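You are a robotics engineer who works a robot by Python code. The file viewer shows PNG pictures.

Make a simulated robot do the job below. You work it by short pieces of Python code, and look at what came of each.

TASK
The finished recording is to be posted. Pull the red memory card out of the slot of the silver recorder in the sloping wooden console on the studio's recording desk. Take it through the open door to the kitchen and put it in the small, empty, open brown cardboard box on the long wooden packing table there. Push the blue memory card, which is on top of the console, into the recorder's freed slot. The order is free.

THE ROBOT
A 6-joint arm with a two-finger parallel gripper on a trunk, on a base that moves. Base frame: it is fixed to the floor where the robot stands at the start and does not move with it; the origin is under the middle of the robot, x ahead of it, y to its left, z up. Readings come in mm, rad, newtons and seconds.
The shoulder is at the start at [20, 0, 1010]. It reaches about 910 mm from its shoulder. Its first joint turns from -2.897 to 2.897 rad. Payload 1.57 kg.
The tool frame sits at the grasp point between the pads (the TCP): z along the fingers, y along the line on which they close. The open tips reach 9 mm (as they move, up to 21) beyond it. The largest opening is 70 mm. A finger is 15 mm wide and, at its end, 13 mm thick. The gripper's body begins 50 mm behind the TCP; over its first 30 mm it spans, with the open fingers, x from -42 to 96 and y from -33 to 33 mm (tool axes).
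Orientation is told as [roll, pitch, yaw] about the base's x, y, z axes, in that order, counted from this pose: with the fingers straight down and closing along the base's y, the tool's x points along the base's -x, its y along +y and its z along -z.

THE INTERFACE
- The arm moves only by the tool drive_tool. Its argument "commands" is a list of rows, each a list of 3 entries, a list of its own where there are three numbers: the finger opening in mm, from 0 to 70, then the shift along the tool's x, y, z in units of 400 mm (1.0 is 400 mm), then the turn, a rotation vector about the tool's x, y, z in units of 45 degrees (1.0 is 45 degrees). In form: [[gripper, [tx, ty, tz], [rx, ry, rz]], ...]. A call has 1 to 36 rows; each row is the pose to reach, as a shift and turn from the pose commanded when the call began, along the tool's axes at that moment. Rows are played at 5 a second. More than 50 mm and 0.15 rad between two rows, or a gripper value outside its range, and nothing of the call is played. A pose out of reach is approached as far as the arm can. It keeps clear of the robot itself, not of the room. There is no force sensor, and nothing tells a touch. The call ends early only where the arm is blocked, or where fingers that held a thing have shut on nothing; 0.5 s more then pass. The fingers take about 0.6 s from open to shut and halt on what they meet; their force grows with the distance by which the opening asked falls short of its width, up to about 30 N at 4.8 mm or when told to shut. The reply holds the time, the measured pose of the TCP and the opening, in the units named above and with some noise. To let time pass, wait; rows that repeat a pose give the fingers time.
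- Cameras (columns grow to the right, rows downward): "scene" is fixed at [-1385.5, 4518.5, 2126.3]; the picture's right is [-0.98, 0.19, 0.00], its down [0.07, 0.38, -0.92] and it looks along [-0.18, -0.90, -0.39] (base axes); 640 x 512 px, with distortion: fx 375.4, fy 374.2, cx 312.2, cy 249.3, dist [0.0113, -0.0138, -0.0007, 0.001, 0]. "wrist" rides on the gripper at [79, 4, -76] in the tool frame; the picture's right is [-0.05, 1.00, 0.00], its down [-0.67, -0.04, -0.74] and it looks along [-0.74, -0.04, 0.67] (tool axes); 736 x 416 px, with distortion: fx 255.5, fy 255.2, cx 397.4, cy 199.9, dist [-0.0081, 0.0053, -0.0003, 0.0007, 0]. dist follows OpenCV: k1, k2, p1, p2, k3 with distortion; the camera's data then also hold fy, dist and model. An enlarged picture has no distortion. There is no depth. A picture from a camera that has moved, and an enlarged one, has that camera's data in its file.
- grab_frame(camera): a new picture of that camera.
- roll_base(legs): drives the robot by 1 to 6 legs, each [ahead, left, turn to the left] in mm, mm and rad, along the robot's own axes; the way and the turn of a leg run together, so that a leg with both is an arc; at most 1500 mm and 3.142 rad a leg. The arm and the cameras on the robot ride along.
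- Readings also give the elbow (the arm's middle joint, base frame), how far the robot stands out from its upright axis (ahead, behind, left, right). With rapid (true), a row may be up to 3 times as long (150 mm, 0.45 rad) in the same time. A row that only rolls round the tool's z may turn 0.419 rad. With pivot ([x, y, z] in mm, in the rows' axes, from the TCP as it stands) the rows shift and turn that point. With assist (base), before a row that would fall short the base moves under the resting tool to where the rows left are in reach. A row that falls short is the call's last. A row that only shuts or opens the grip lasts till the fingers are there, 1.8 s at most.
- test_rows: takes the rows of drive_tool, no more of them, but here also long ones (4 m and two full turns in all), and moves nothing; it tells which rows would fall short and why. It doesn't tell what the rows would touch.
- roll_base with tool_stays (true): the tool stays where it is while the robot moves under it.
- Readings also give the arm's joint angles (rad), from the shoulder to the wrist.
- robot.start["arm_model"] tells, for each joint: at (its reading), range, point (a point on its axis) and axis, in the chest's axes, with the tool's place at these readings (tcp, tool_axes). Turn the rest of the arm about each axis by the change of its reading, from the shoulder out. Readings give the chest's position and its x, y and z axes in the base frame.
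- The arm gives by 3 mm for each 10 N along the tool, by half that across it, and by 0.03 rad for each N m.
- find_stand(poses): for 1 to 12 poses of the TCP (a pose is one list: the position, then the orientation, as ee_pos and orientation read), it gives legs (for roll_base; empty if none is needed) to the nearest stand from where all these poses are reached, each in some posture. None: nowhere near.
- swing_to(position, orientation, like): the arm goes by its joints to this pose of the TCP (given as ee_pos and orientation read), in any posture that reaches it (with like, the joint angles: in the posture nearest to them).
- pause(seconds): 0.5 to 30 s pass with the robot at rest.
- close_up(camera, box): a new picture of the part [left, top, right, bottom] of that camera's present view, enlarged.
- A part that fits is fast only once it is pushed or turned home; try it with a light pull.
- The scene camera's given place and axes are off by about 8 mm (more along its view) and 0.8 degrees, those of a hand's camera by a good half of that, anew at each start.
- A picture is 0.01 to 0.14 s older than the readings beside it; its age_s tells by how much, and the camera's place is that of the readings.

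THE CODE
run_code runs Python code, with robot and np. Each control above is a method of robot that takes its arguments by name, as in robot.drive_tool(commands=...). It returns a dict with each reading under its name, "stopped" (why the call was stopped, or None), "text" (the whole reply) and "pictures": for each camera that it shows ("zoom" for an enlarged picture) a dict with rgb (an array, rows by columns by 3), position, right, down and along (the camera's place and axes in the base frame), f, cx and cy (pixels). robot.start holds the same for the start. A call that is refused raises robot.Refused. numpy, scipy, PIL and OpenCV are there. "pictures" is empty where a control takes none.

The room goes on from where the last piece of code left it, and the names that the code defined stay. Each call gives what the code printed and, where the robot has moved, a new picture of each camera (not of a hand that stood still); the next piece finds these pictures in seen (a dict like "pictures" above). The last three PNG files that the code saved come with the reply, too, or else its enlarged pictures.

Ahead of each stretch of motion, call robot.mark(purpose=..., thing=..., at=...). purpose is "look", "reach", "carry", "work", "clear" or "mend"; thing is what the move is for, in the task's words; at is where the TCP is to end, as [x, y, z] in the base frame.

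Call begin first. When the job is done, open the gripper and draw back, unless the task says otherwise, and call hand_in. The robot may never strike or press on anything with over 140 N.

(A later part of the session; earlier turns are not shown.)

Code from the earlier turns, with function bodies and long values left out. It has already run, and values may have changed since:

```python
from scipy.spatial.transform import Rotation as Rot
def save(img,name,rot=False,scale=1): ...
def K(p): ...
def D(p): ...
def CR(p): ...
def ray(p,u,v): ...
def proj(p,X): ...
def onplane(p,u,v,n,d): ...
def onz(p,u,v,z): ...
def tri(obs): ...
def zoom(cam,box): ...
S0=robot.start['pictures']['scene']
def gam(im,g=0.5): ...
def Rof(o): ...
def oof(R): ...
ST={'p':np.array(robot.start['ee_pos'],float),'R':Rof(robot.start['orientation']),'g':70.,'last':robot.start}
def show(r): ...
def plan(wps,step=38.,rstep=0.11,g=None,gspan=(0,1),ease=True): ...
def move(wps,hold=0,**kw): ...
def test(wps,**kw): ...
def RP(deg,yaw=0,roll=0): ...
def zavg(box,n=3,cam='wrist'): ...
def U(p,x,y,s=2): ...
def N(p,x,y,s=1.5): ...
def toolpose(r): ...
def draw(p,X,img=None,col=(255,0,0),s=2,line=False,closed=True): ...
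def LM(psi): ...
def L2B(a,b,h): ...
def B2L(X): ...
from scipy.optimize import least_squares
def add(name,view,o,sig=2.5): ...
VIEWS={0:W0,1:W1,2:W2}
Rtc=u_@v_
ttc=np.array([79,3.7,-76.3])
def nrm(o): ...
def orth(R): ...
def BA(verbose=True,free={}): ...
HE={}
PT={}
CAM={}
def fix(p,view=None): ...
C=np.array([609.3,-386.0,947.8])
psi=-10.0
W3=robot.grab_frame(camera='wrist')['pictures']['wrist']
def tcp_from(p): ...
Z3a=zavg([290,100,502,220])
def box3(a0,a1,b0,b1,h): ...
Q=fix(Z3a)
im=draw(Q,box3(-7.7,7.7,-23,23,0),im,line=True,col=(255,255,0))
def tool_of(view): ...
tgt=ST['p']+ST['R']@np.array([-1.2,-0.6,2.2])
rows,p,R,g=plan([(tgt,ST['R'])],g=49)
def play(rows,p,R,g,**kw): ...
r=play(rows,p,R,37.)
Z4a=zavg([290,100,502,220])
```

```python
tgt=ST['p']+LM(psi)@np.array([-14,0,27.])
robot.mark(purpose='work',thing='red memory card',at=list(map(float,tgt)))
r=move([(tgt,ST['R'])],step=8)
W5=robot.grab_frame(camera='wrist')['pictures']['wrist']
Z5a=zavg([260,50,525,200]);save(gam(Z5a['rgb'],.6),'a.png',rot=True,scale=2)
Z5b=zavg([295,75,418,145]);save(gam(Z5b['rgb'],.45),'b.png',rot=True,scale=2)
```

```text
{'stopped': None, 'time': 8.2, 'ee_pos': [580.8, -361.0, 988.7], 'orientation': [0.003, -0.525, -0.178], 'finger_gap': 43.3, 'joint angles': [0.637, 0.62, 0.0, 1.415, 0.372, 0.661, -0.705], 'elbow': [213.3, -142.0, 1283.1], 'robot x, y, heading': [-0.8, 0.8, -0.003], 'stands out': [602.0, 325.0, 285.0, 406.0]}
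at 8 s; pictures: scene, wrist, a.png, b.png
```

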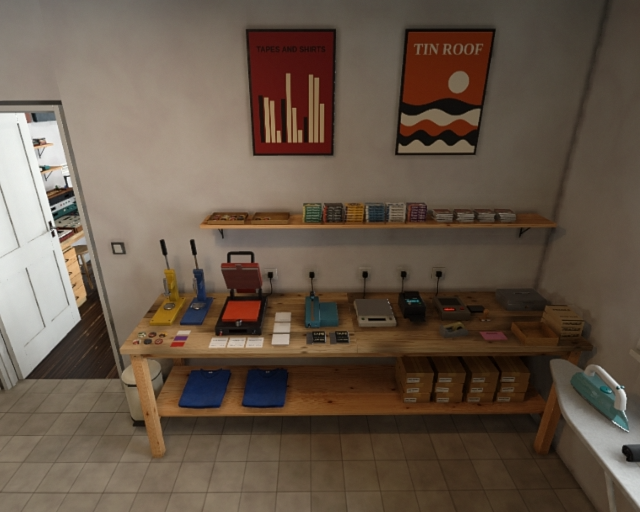

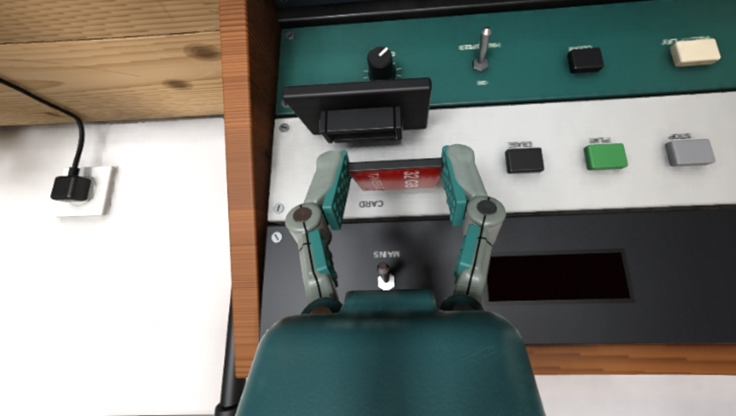

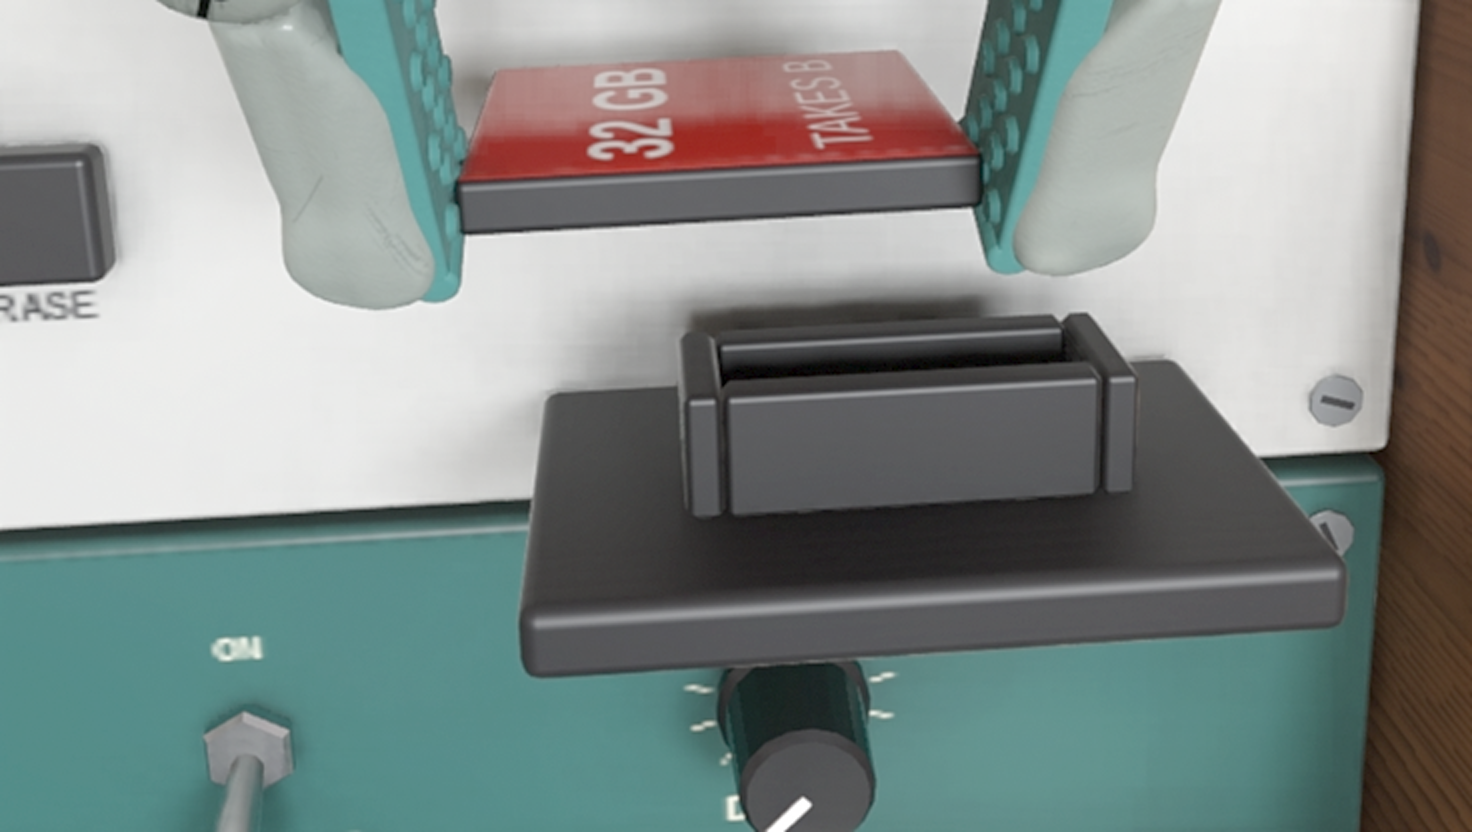

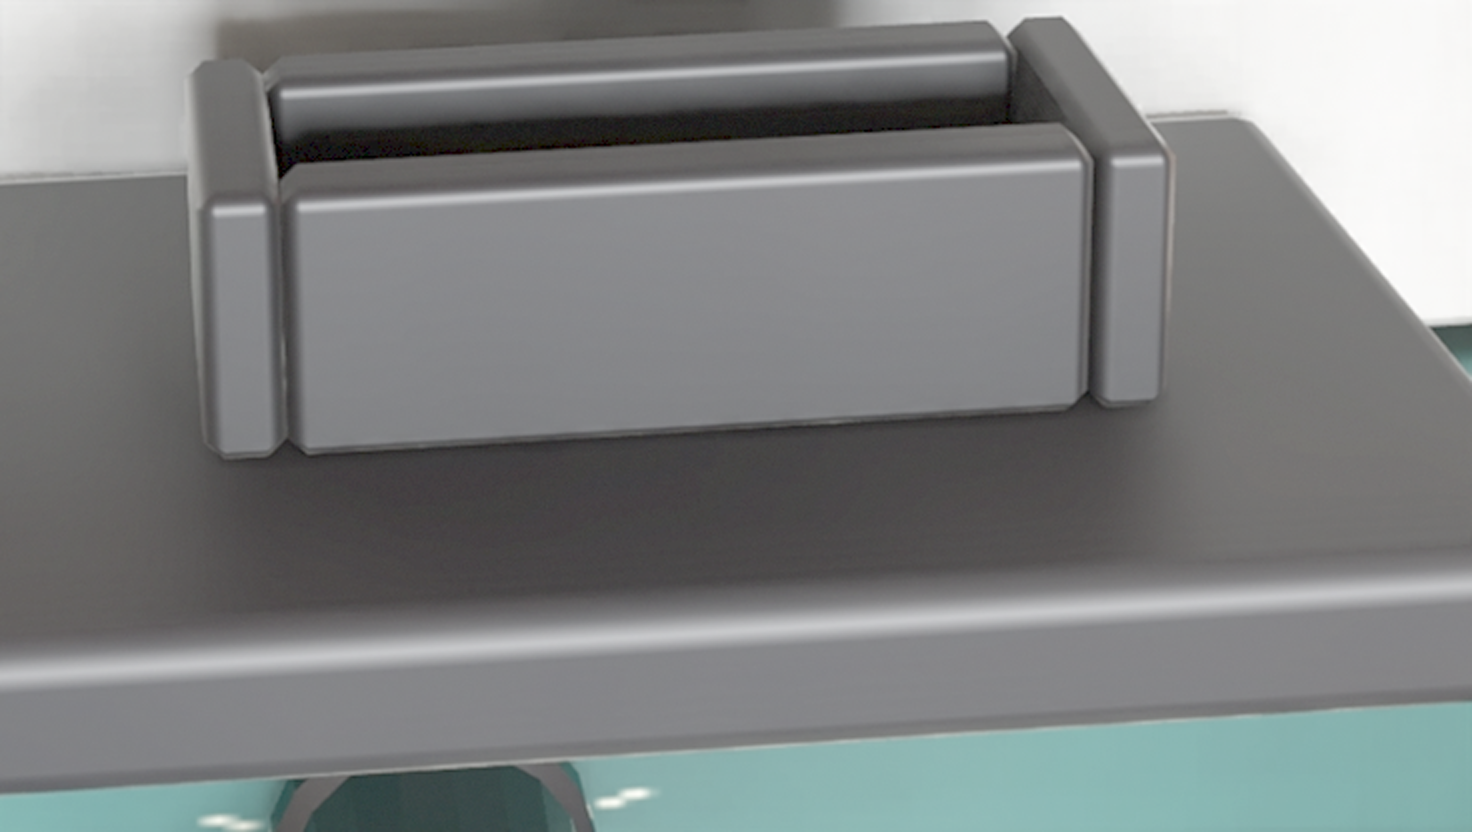

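```python
def RM(X): return np.array(X)@LM(-10)
def MR(X): return LM(-10)@np.array(X,float)
Sa=zavg([0,250,200,410],cam='scene');Sb=zavg([440,280,640,440],cam='scene');Sc=zavg([400,320,640,512],cam='scene')
save(gam(Sa['rgb'],.6),'a.png',scale=2);save(gam(Sb['rgb'],.6),'b.png',scale=2);save(gam(S0['rgb'],.6),'c.png',scale=2)
print(RM(S0['position']),RM(C))
```

```text
[-2149.08   4209.264  2126.3  ] [ 667.072 -274.332  947.8  ]
at 8 s; pictures: a.png, b.png, c.png
```

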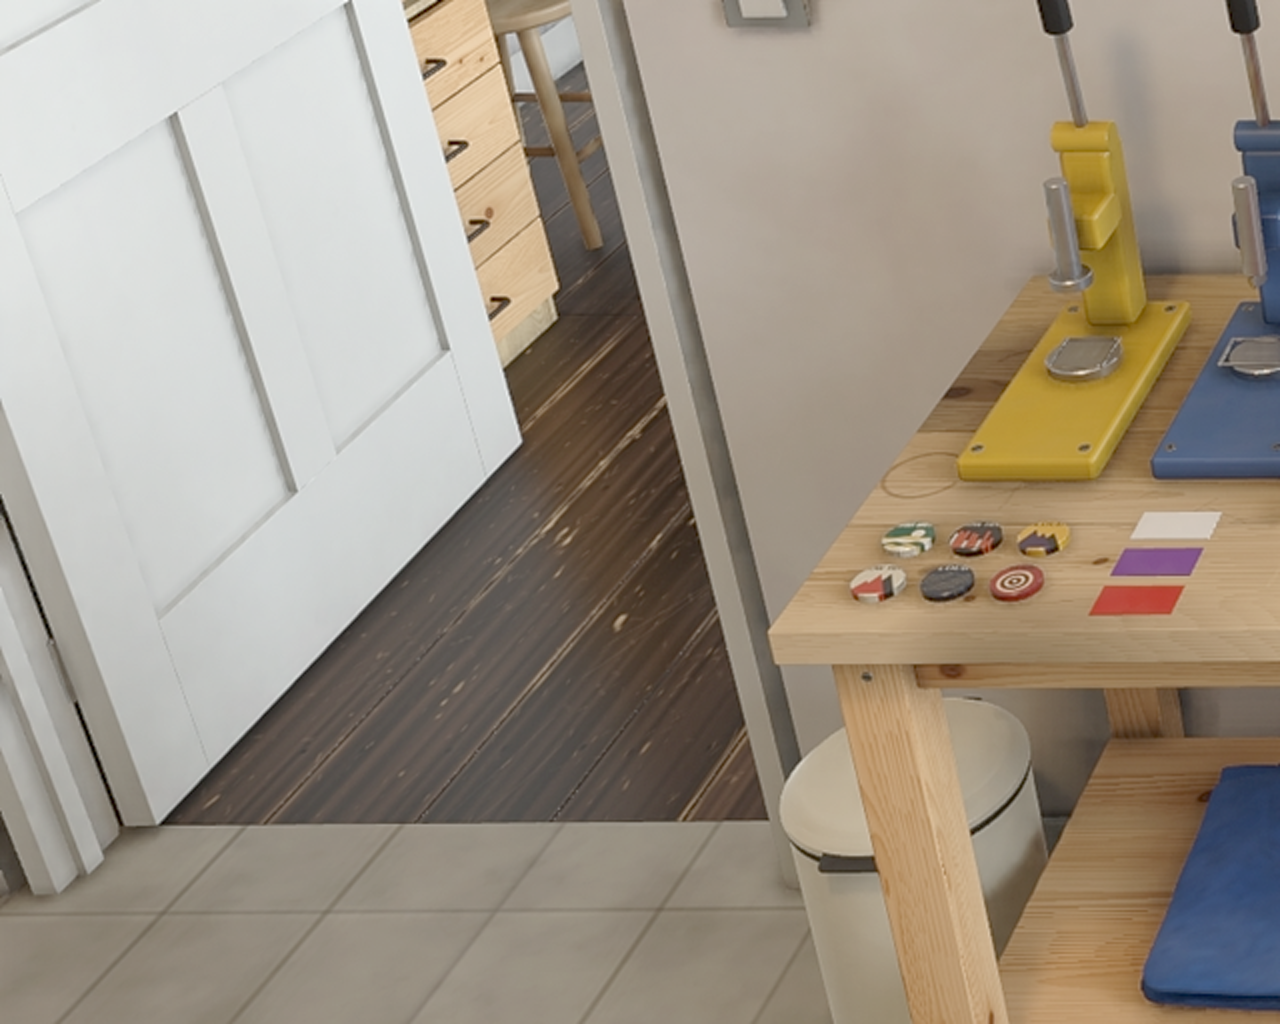

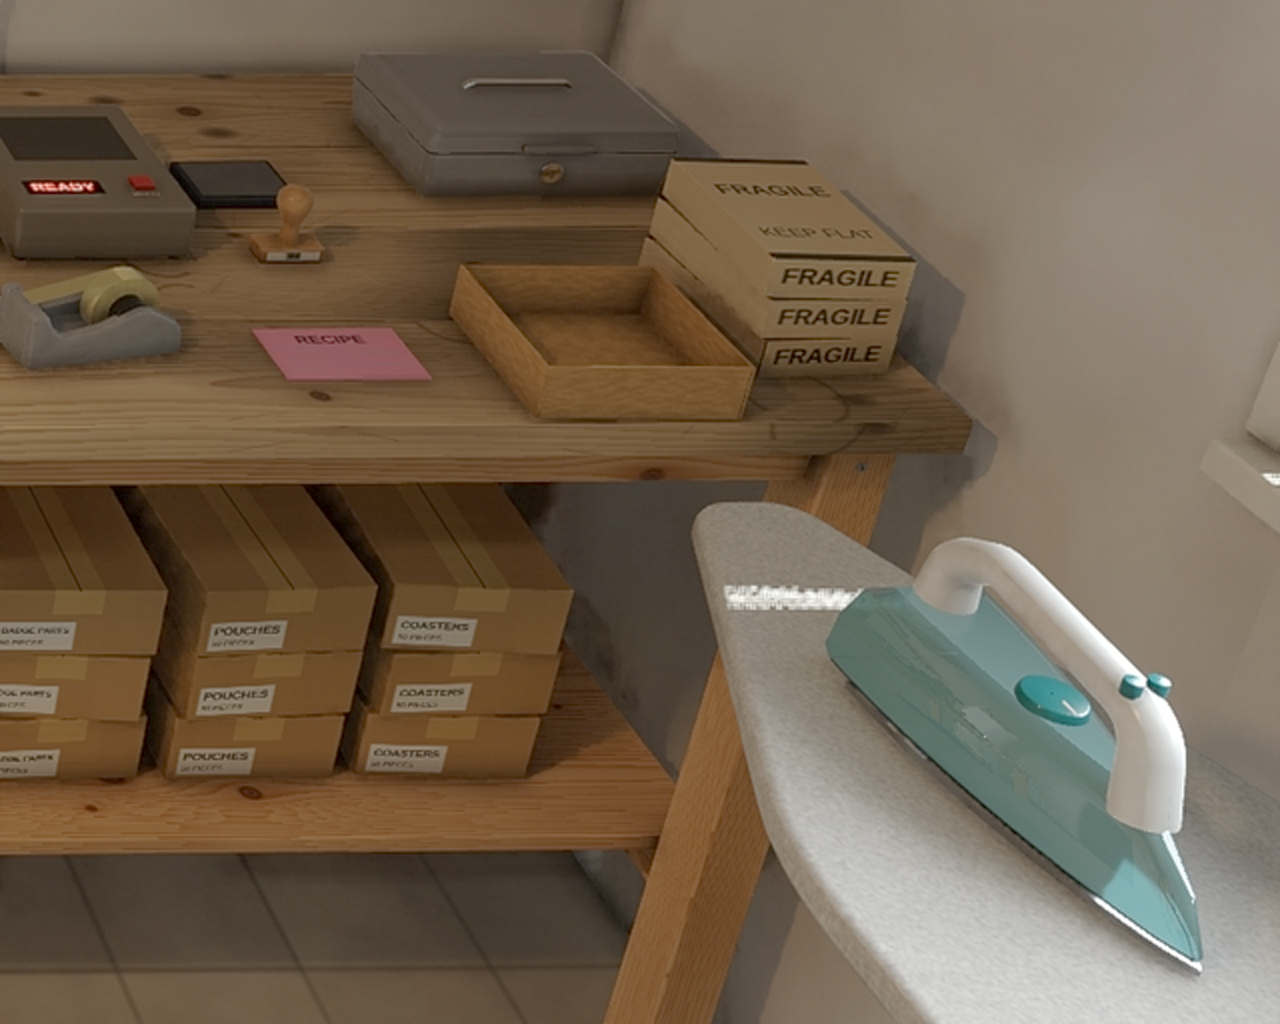

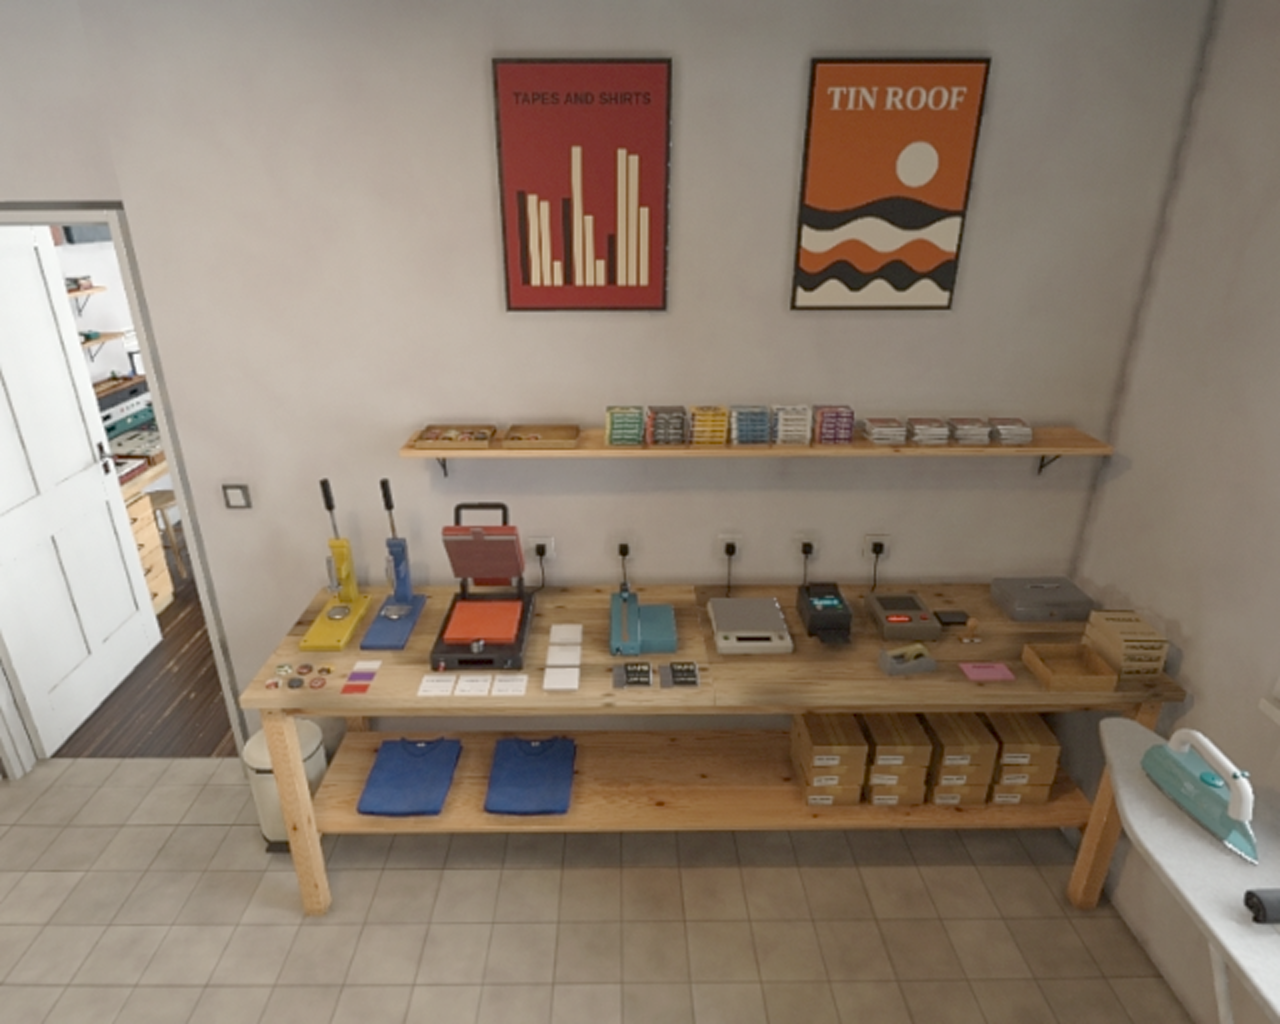

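```python
for n,c in {'hinge':(160,825),'leaf end':(522,445),'jambL_in':(120,828),'stopL':(103,862),'jambL_out':(62,892),'thr R':(768,821),'jambR_out':(785,886),'drawer':(557,318),'drawer2':(505,368),'stool':(595,248)}.items(): print(n,RM(onz(*N(Sa,*c,2),0)))
for n,c in {'legL':(305,916),'legLr':(328,916),'legR':(1075,908),'legRr':(1098,908),'bin':(275,850),'wallR':(1112,905),'wallR2':(1205,1020),'tile1':(0,986),'tile2':(1160,977),'tile3':(0,871),'tile4':(1060,865)}.items(): print(n,RM(onz(*N(S0,*c,2),0)))
for z in (750,780,800,850,900):
    print(z,[RM(onz(*N(S0,*c,2),z))[:2].round() for c in [(241,698),(1186,691),(323,587),(268,700)]])
```

```text
hinge [ 114.305 1798.167    0.   ]
leaf end [127.507 943.444   0.   ]
jambL_in [ 160.942 1802.613    0.   ]
stopL [ 140.17  1862.286    0.   ]
jambL_out [ 154.061 1912.559    0.   ]
thr R [-648.478 1805.578    0.   ]
jambR_out [-720.211 1919.26     0.   ]
drawer [283.468 545.431   0.   ]
drawer2 [282.808 709.694   0.   ]
stool [348.521 292.21    0.   ]
legL [-1174.586  2521.526     0.   ]
legLr [-1246.96   2522.699     0.   ]
legR [-3609.326  2538.016     0.   ]
legRr [-3682.359  2539.795     0.   ]
bin [-976.111 2263.318    0.   ]
wallR [-3733.461  2530.191     0.   ]
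wallR2 [-3770.55   2896.495     0.   ]
tile1 [-376.838 2742.671    0.   ]
tile2 [-3727.832  2769.955     0.   ]
tile3 [ -85.338 2340.671    0.   ]
tile4 [-3651.988  2374.222     0.   ]
750 [array([-1070.,  2403.]), array([-3829.,  2422.]), array([-1078.,  1751.]), array([-1152.,  2414.])]
780 [array([-1093.,  2443.]), array([-3792.,  2461.]), array([-1102.,  1805.]), array([-1174.,  2453.])]
800 [array([-1109.,  2469.]), array([-3768.,  2487.]), array([-1117.,  1840.]), array([-1188.,  2479.])]
850 [array([-1148.,  2535.]), array([-3707.,  2552.]), array([-1156.,  1930.]), array([-1224.,  2545.])]
900 [array([-1187.,  2600.]), array([-3646.,  2617.]), array([-1195.,  2019.]), array([-1261.,  2610.])]
at 8 s; pictures: none, as the robot has not moved
```

```python
from scipy.interpolate import PchipInterpolator as Pc, CubicSpline
def spline(keys,n=60):
    """keys: rows of x,y,z,pitch,yaw (deg); the first is the present pose"""
    k=np.array(keys,float); d=np.r_[0,np.cumsum(np.linalg.norm(np.diff(k[:,:3],axis=0),axis=1))]
    f=Pc(d,k); return [(q[:3],RP(q[3],q[4])) for q in f(np.linspace(0,d[-1],n)[1:])]
keys=[[*ST['p'],30,-10],[*L2B(-95,24,105),30,-8],[410,-200,1160,22,10],[345,50,1215,12,48],[225,255,1230,5,82],[20,335,1230,0,110]]
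w=spline(keys); print(len(plan(w,step=42,rstep=.125)[0])); test(w,step=42,rstep=.125)
robot.mark(purpose='carry',thing='red memory card',at=[20,335,1230])
r=move(w,step=42,rstep=.125)
W6=robot.grab_frame(camera='wrist')['pictures']['wrist']
save(gam(W6['rgb'],.6),'c.png',rot=True,scale=2)
```

```text
26
every row is in reach
{'stopped': None, 'time': 14.4, 'ee_pos': [20.3, 335.2, 1230.6], 'orientation': [-0.003, 0.001, 1.918], 'finger_gap': 43.3, 'joint angles': [-1.571, -0.169, 0.0, 1.707, -0.002, 1.6, -0.347], 'elbow': [20.5, -23.3, 1371.5], 'robot x, y, heading': [-0.8, 0.8, -0.003], 'stands out': [327.0, 327.0, 380.0, 285.0]}
at 14 s; pictures: scene, wrist, c.png
```

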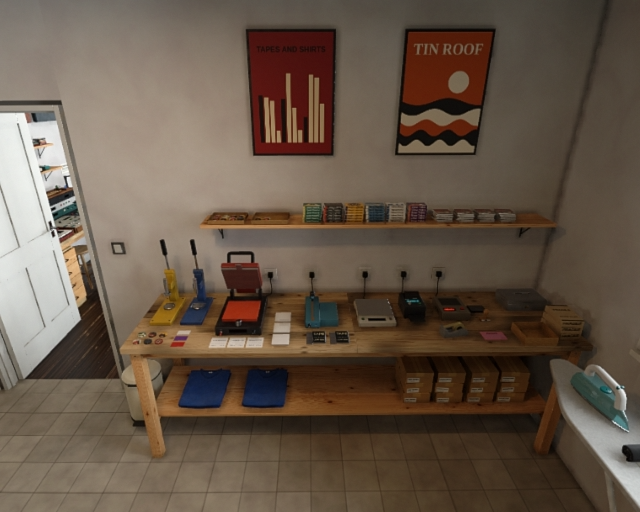

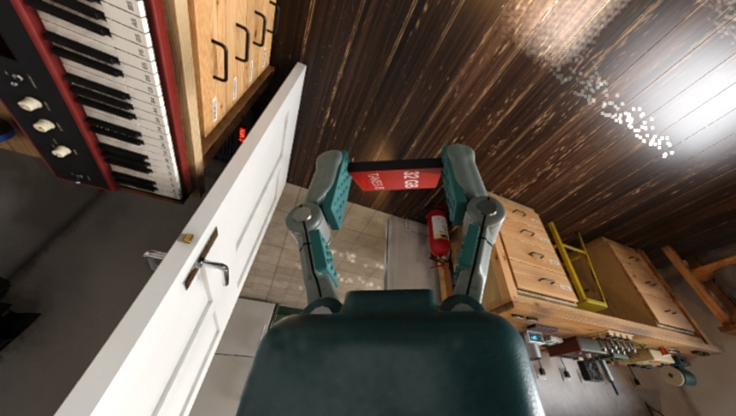

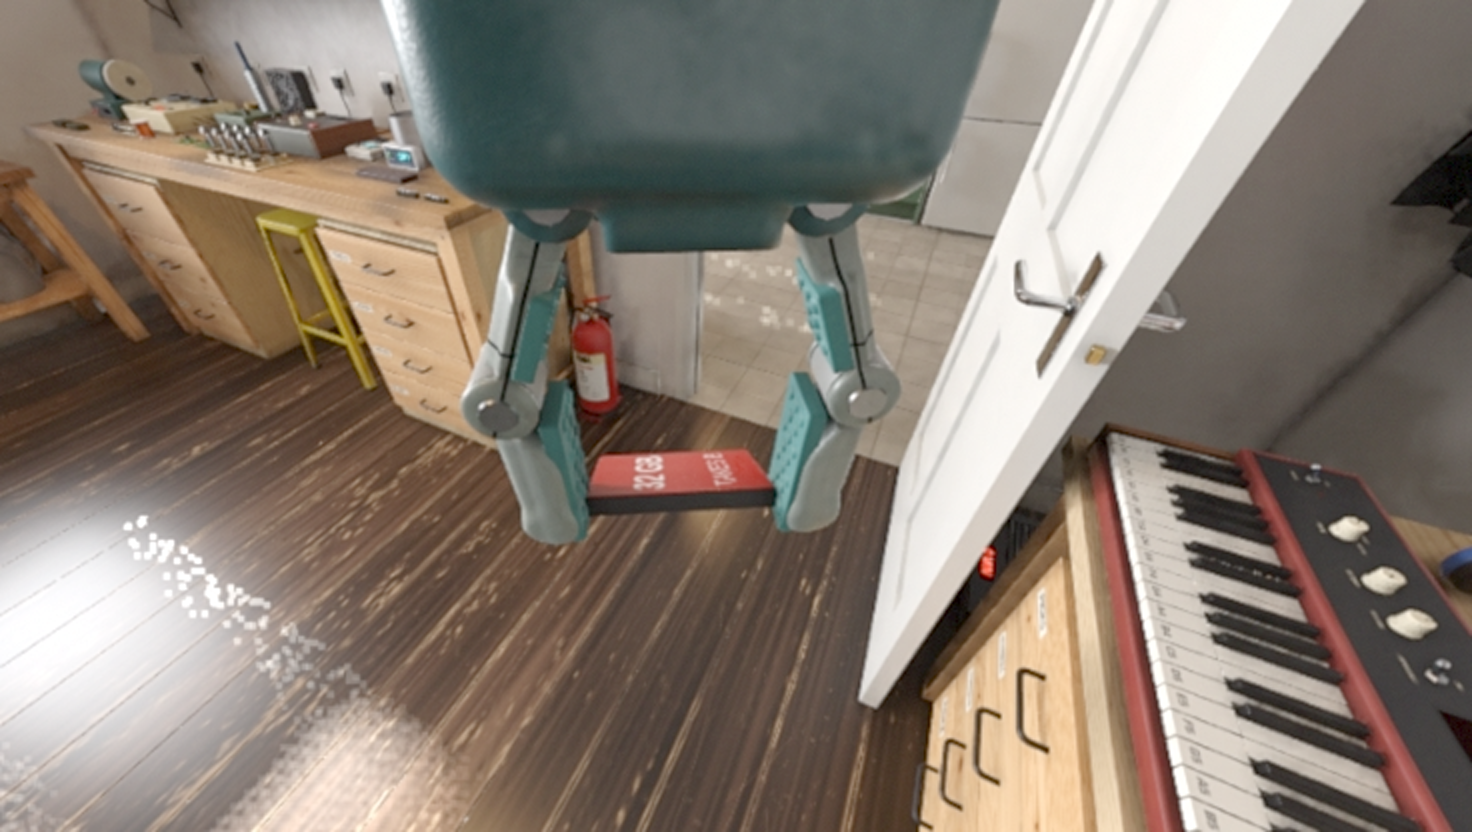

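```python
Q=fix(W6)
for n,c in {'leafend':(860,701),'leafend2':(876,709),'hinge':(898,467),'jambL':(691,402),'jambL2':(699,393),'ext':(598,420),'bench':(495,450),'bench2':(405,415),'drawerfar':(922,697),'bl':(0,831),'bm':(700,831),'l':(0,400),'fridge':(921,225),'fridge2':(992,238),'green':(868,214)}.items(): print(n,RM(onz(*U(Q,*c),0)))
Sd=zavg([20,200,100,264],cam='scene');save(Sd['rgb'],'a.png')
print('handle',RM(tri([U(Q,1070,305),N(S0,108,458,2)])[0]), RM(onz(*U(Q,1017,293),1020)),RM(onz(*U(Q,1070,305),1020)),RM(onz(*U(Q,1018,262),1020)))
print('desk',RM(onz(*U(Q,1064,450),800)),RM(onz(*U(Q,1110,831),800)))
zt=825
for n,c,z in [('boxFLb',(536,418),zt),('boxFRb',(741,419),zt),('boxBLb',(450,315),zt),('fragFL',(757,377),zt),('tblFR',(972,421),zt),('boardtip',(720,503),880),('boardL',(693,530),880),('boardL2',(770,820),880),('boardL3',(900,1010),880)]: print(n,RM(onz(*N(Sb,*c,2),z)))
print(RM(onz(*N(S0,1278,1022,2),880)))
```

```text
leafend [180.459 893.971   0.   ]
leafend2 [218.445 892.656   0.   ]
hinge [ 141.101 1752.47     0.   ]
jambL [-676.796 1759.323    0.   ]
jambL2 [-672.518 1828.951    0.   ]
ext [-955.527 1493.718    0.   ]
bench [-1201.952  1181.182     0.   ]
bench2 [-1659.143  1177.722     0.   ]
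drawerfar [313.698 970.18    0.   ]
bl [-1336.946  -129.674     0.   ]
bm [-61.559 493.674   0.   ]
l [-3212.491   511.664     0.   ]
fridge [ -76.641 4294.441    0.   ]
fridge2 [ 379.795 4257.923    0.   ]
green [-454.038 4352.267    0.   ]
handle [152.444 952.187 998.787] [ 112.159  959.141 1020.   ] [ 167.703  953.264 1020.   ] [ 113.712 1060.441 1020.   ]
desk [260.59  981.833 800.   ] [264.661 497.565 800.   ]
boxFLb [-3356.156  2515.247   825.   ]
boxFRb [-3534.585  2520.054   825.   ]
boxBLb [-3358.852  2360.953   825.   ]
fragFL [-3586.237  2460.622   825.   ]
tblFR [-3734.517  2526.667   825.   ]
boardtip [-3393.182  2697.009   880.   ]
boardL [-3352.406  2728.453   880.   ]
boardL2 [-3229.427  3017.752   880.   ]
boardL3 [-3215.139  3166.963   880.   ]
[-3215.75   3448.143   880.   ]
at 14 s; pictures: a.png
```

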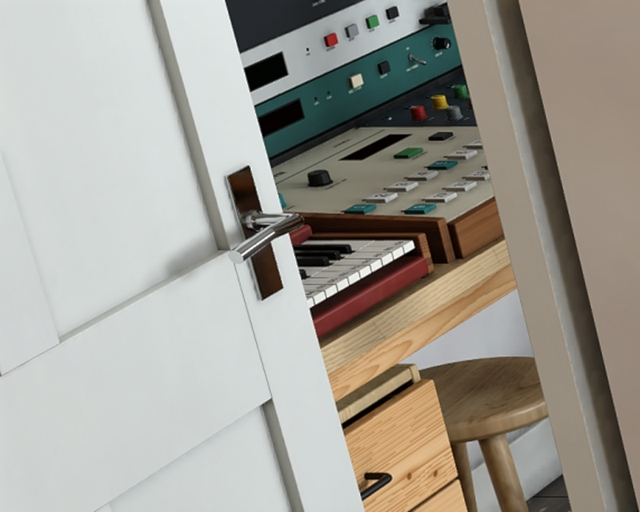

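```python
off=MR([0,-12,9])
SC=[(PT['stopBL']+off,(Sd,352,227),4),(PT['playBL']+off,(Sd,373,218),4),(PT['eraseBL']+off,(Sd,392,209),4),(PT['recBL']+off,(Sd,357,277),4),(MR([141,1752,0]),N(Sa,160,825,2),10),(MR([180,894,0]),N(Sa,522,445,2),8)]
def sfix(p,x=None):
    x=SX if x is None else x
    q=dict(p);q['position']=p['position']+x[:3];q['right'],q['down'],q['along']=(Rot.from_rotvec(x[3:]).as_matrix()@orth(CR(p))).T;return q
def sres(x):
    out=[x[:3]/10,x[3:]/.012]
    for X,o,s in SC:
        P,d=ray(sfix(o[0],x),o[1],o[2]);out.append(np.cross(X-P,d)/s)
    q=sfix(S0,x)
    for a,b in [((0,986),(1160,977)),((305,916),(1098,908)),((0,871),(1060,865))]:
        out.append([RM(onz(*N(q,*a,2),0)-onz(*N(q,*b,2),0))[1]/8])
    out.append([RM(onz(*N(q,241,698,2),820)-onz(*N(q,1186,691,2),820))[1]/6])
    return np.concatenate(out)
s=least_squares(sres,np.zeros(6),x_scale='jac');SX=s.x;print(SX,np.round(s.fun,1))
q=sfix(S0)
for n,c in {'legL':(305,916),'legRr':(1098,908),'bin':(275,850),'wallR':(1112,905)}.items(): print(n,RM(onz(*N(q,*c,2),0)))
for z in (780,800,820,840): print(z,[RM(onz(*N(q,*c,2),z))[:2].round() for c in [(241,698),(1186,691),(323,587)]])
def bpose(r=None):
    x,y,h=(r or ST['last'])['robot x, y, heading']; return np.array([x,y,h])
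def room_pose(r=None):
    b=bpose(r); return np.r_[RM([b[0],b[1],0])[:2],np.degrees(b[2])+10]
def leg(fr,to):
    """room poses (A,B,deg) -> constant-twist leg"""
    th=np.radians(to[2]-fr[2]); d=(np.r_[np.array(to[:2])-fr[:2],0]@LM(fr[2]))[:2]
    V=np.eye(2) if abs(th)<1e-6 else np.array([[np.sin(th),-(1-np.cos(th))],[1-np.cos(th),np.sin(th)]])/th
    v=np.linalg.solve(V,d); return [float(v[0]),float(v[1]),float(th)]
def tcp_at(to):
    fr=room_pose(); loc=(RM(ST['p'])-np.r_[fr[:2],0])@LM(fr[2]); return list(map(float,MR(LM(to[2])@loc+np.r_[to[:2],0])))
def roll(path,**kw):
    fr=room_pose();legs=[]
    for to in path: legs.append(leg(np.array(fr,float),to));fr=to
    print('legs',np.array(legs))
    r=robot.roll_base(legs=legs,**kw);ST['last']=r;ST['p'],ST['R']=toolpose(r);show(r);print('room',room_pose())
    if r['stopped']: print(r['text'])
    return r
to=(-265,380,10)
robot.mark(purpose='carry',thing='red memory card',at=tcp_at(to))
r=roll([to])
W7=robot.grab_frame(camera='wrist')['pictures']['wrist']
save(gam(W7['rgb'],.6),'c.png',rot=True,scale=2)
```

```text
[-39.209 110.823 -15.976  -0.078   0.016   0.004] [ -3.9  11.1  -1.6  -6.5   1.3   0.4   3.8   1.2   2.    3.8   1.1   1.9   3.6   1.    2.3   3.8   1.6   0.4 -12.7  -4.3  -5.3 -24.6  -6.3  -9.2
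  -1.1  -0.5  -1.7   0.1]
legL [-1167.87   2349.178     0.   ]
legRr [-3834.59   2352.877     0.   ]
bin [-943.009 2053.846    0.   ]
wallR [-3889.671  2341.578     0.   ]
780 [array([-1034.,  2251.]), array([-4024.,  2251.]), array([-988., 1426.])]
800 [array([-1051.,  2282.]), array([-3997.,  2282.]), array([-1006.,  1470.])]
820 [array([-1069.,  2313.]), array([-3969.,  2313.]), array([-1025.,  1513.])]
840 [array([-1087.,  2344.]), array([-3942.,  2344.]), array([-1043.,  1556.])]
legs [[-194.817  419.152    0.003]]
{'stopped': None, 'time': 17.8, 'ee_pos': [-180.8, 758.0, 1230.9], 'orientation': [0.002, 0.002, 1.922], 'finger_gap': 43.3, 'joint angles': [-1.569, -0.166, 0.0, 1.705, 0.0, 1.606, -0.351], 'elbow': [-177.8, 403.0, 1373.0], 'robot x, y, heading': [-197.3, 425.6, 0.003], 'stands out': [341.0, 340.0, 381.0, 310.0]}
room [-268.207  384.873   10.172]
at 18 s; pictures: scene, wrist, c.png
```

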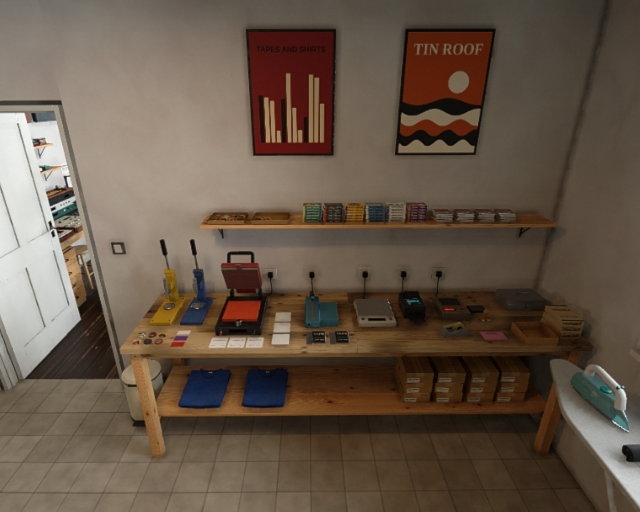

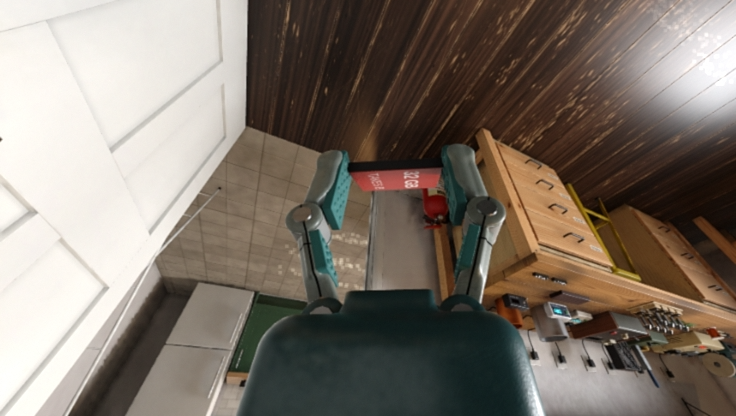

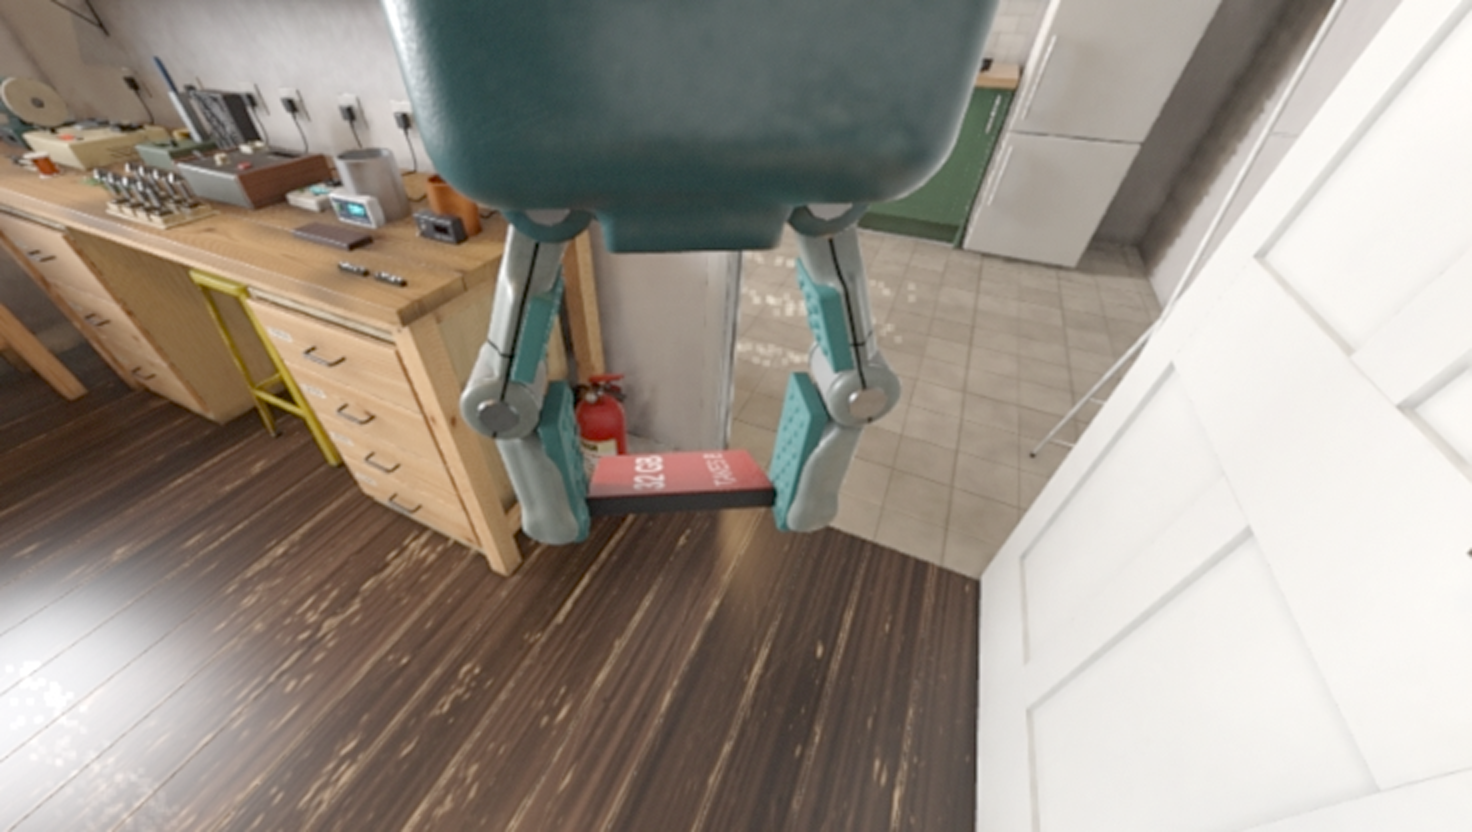

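```python
SC[:4]=[(PT['stopBL']+off,(Sd,353,30),4),(PT['playBL']+off,(Sd,374,22),4),(PT['eraseBL']+off,(Sd,393,13),4),(PT['recBL']+off,(Sd,358,83),4)]
s=least_squares(sres,np.zeros(6),x_scale='jac');SX=s.x;print(SX,np.round(s.fun,1))
q=sfix(S0)
for n,c in {'legL':(305,916),'legRr':(1098,908),'bin':(275,850),'wallR':(1112,905)}.items(): print(n,RM(onz(*N(q,*c,2),0)))
for z in (780,800,820,840): print(z,[RM(onz(*N(q,*c,2),z))[:2].round() for c in [(241,698),(1186,691),(323,587)]])
Q=fix(W7)
for n,c in {'hinge':(979,579),'rack':(1033,456),'bench':(505,575),'fridge':(965,249),'green':(866,230)}.items(): print(n,RM(onz(*U(Q,*c),0)))
print('jamb',RM(onplane(*U(Q,733,400),MR([0,1,0]),1860)),RM(onplane(*U(Q,721,400),MR([0,1,0]),1755)))
rp=room_pose()
robot.mark(purpose='carry',thing='red memory card',at=list(map(float,ST['p'])))
r=roll([(-268,rp[1],90)],tool_stays=True)
```

```text
[-2.312 -3.868 -1.523 -0.009  0.002  0.007] [-0.2 -0.4 -0.2 -0.8  0.2  0.6 -0.3 -0.1 -0.   0.1  0.   0.   0.  -0.1  0.4  0.1  0.3 -0.9  0.7 -0.7  1.5 -0.2  0.  -0.2 -0.1  0.2 -0.6  0.6]
legL [-1158.239  2492.327     0.   ]
legRr [-3684.262  2490.654     0.   ]
bin [-955.14  2231.653    0.   ]
wallR [-3735.774  2480.489     0.   ]
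780 [array([-1071.,  2413.]), array([-3802.,  2409.]), array([-1069.,  1757.])]
800 [array([-1087.,  2440.]), array([-3778.,  2436.]), array([-1085.,  1793.])]
820 [array([-1103.,  2467.]), array([-3753.,  2463.]), array([-1101.,  1830.])]
840 [array([-1119.,  2493.]), array([-3728.,  2490.]), array([-1117.,  1866.])]
hinge [ 141.614 1759.918    0.   ]
rack [ 290.362 2397.055    0.   ]
bench [-1092.93   1159.769     0.   ]
fridge [ -60.98  4302.945    0.   ]
green [-687.285 4349.771    0.   ]
jamb [-684.749 1860.     295.708] [-686.143 1755.     369.977]
legs [[ 0.144 -0.173  1.393]]
{'stopped': None, 'time': 29.5, 'ee_pos': [-189.3, 758.9, 1230.5], 'orientation': [-0.002, 0.004, 1.945], 'finger_gap': 43.3, 'joint angles': [-0.124, -0.216, 0.0, 1.751, -0.002, 1.609, -0.398], 'elbow': [-195.1, 402.4, 1372.2], 'robot x, y, heading': [-202.8, 425.1, 1.423], 'stands out': [378.0, 365.0, 321.0, 322.0]}
room [-273.537  383.426   91.532]
at 29 s; pictures: scene, wrist
```

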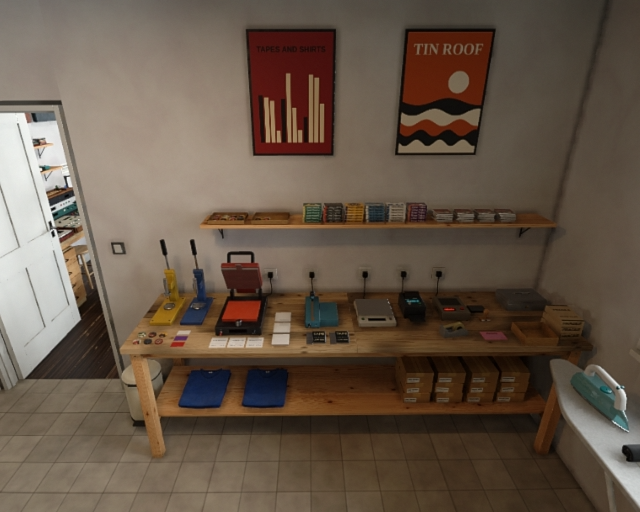

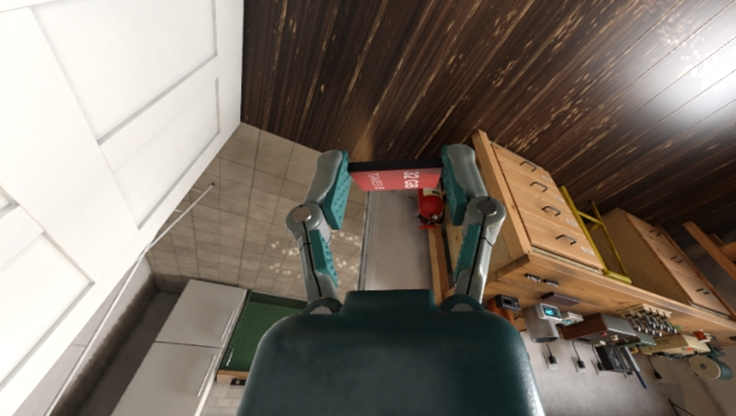

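```python
to=(-274,1330,90)
robot.mark(purpose='carry',thing='red memory card',at=tcp_at(to))
r=roll([to])
W8=robot.grab_frame(camera='wrist')['pictures']['wrist']
Q=fix(W8);Q['rgb']=gam(Q['rgb'],.6)
im=draw(Q,[MR([-685,1860,z]) for z in (0,300,600,900)],line=True,closed=False);im=draw(Q,[MR([290,2397,0]),MR([141,1757,0]),MR([-65,4300,0])],im)
save(im,'c.png',rot=True)
```

```text
legs [[946.524 -12.191  -0.027]]
{'stopped': None, 'time': 34.4, 'ee_pos': [0.3, 1669.7, 1230.9], 'orientation': [-0.001, 0.001, 1.895], 'finger_gap': 43.3, 'joint angles': [-0.126, -0.216, 0.0, 1.751, -0.002, 1.609, -0.398], 'elbow': [-24.8, 1312.6, 1371.5], 'robot x, y, heading': [-25.5, 1333.0, 1.369], 'stands out': [378.0, 363.0, 320.0, 321.0]}
room [-256.586 1308.321   88.438]
at 34 s; pictures: scene, wrist, c.png
```

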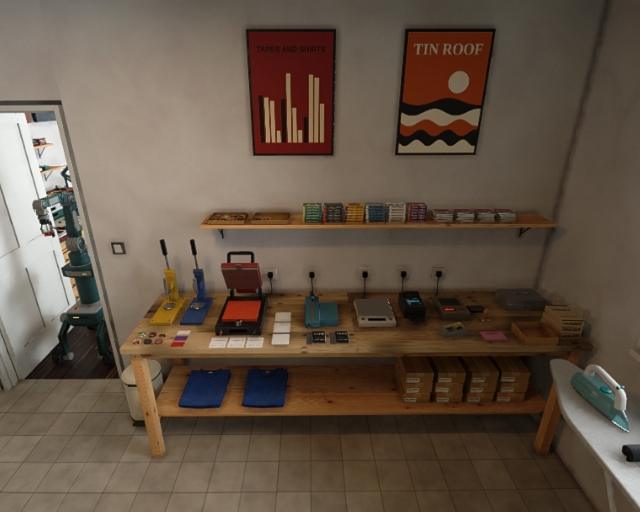

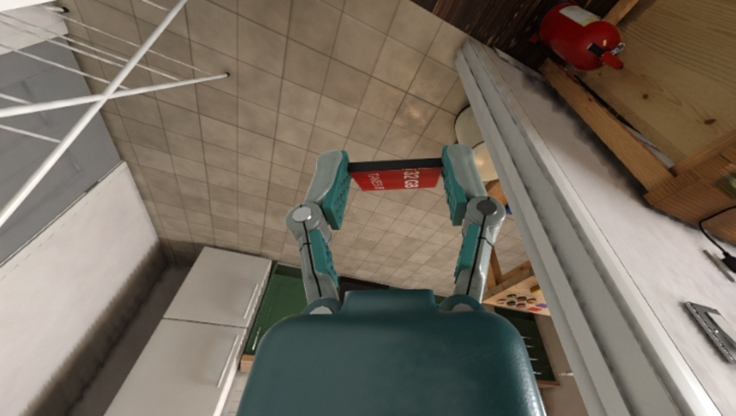

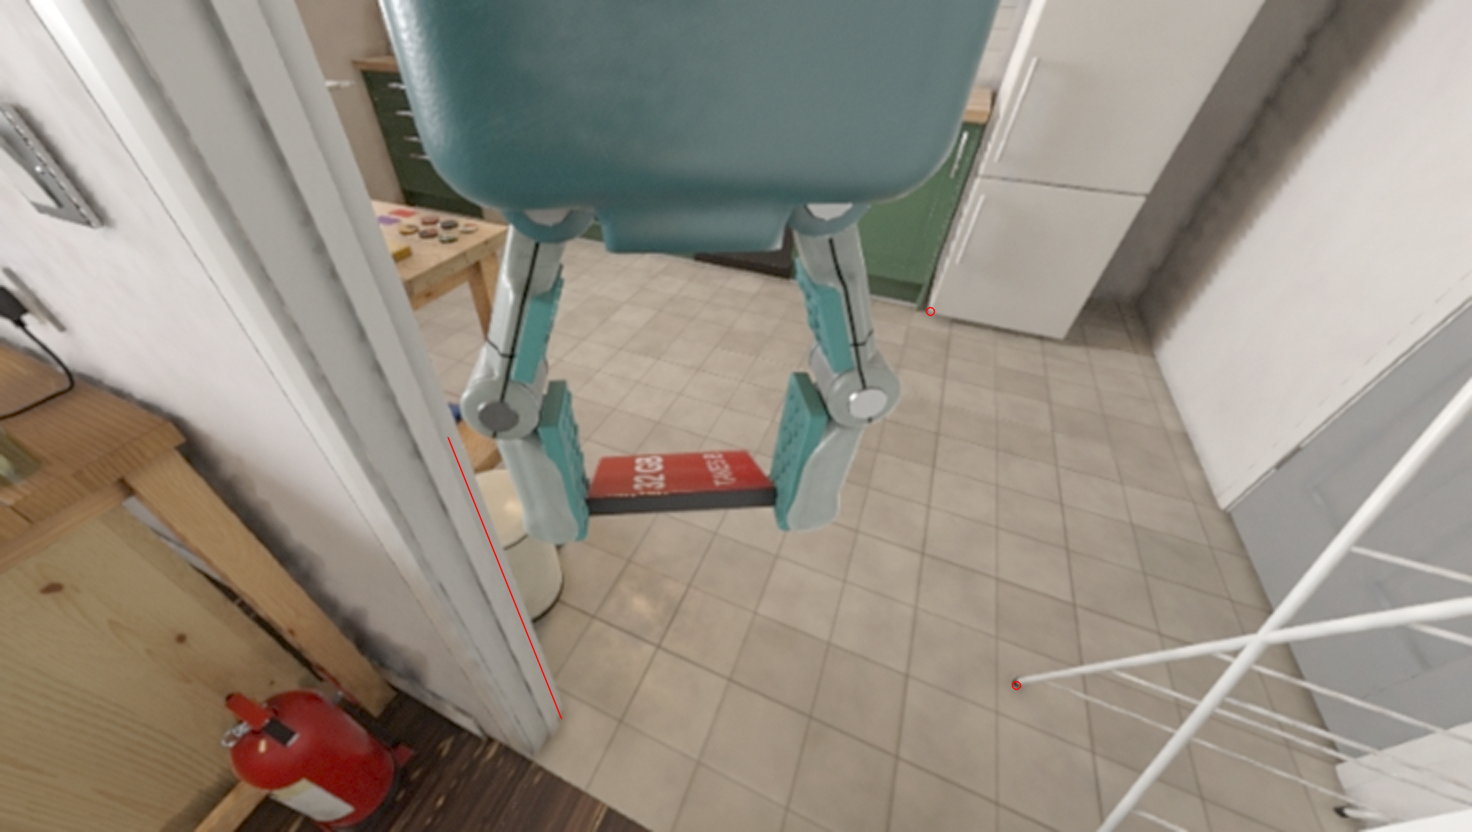

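```python
path=[(-285,2430,90),(-915,3060,180)]
robot.mark(purpose='carry',thing='red memory card',at=tcp_at(path[-1]))
r=roll(path)
W9=robot.grab_frame(camera='wrist')['pictures']['wrist']
save(gam(W9['rgb'],.6),'c.png',rot=True,scale=2)
```

```text
legs [[1121.222   43.703    0.027]
 [ 989.602    0.       1.571]]
{'stopped': None, 'time': 44.7, 'ee_pos': [-737.2, 3163.0, 1230.3], 'orientation': [-0.002, 0.004, -2.762], 'finger_gap': 43.3, 'joint angles': [-0.126, -0.216, 0.0, 1.751, -0.002, 1.609, -0.398], 'elbow': [-381.8, 3155.1, 1372.2], 'robot x, y, heading': [-401.0, 3153.8, 2.999], 'stands out': [378.0, 366.0, 333.0, 322.0]}
room [-942.56  3036.254  181.83 ]
at 45 s; pictures: scene, wrist, c.png
```

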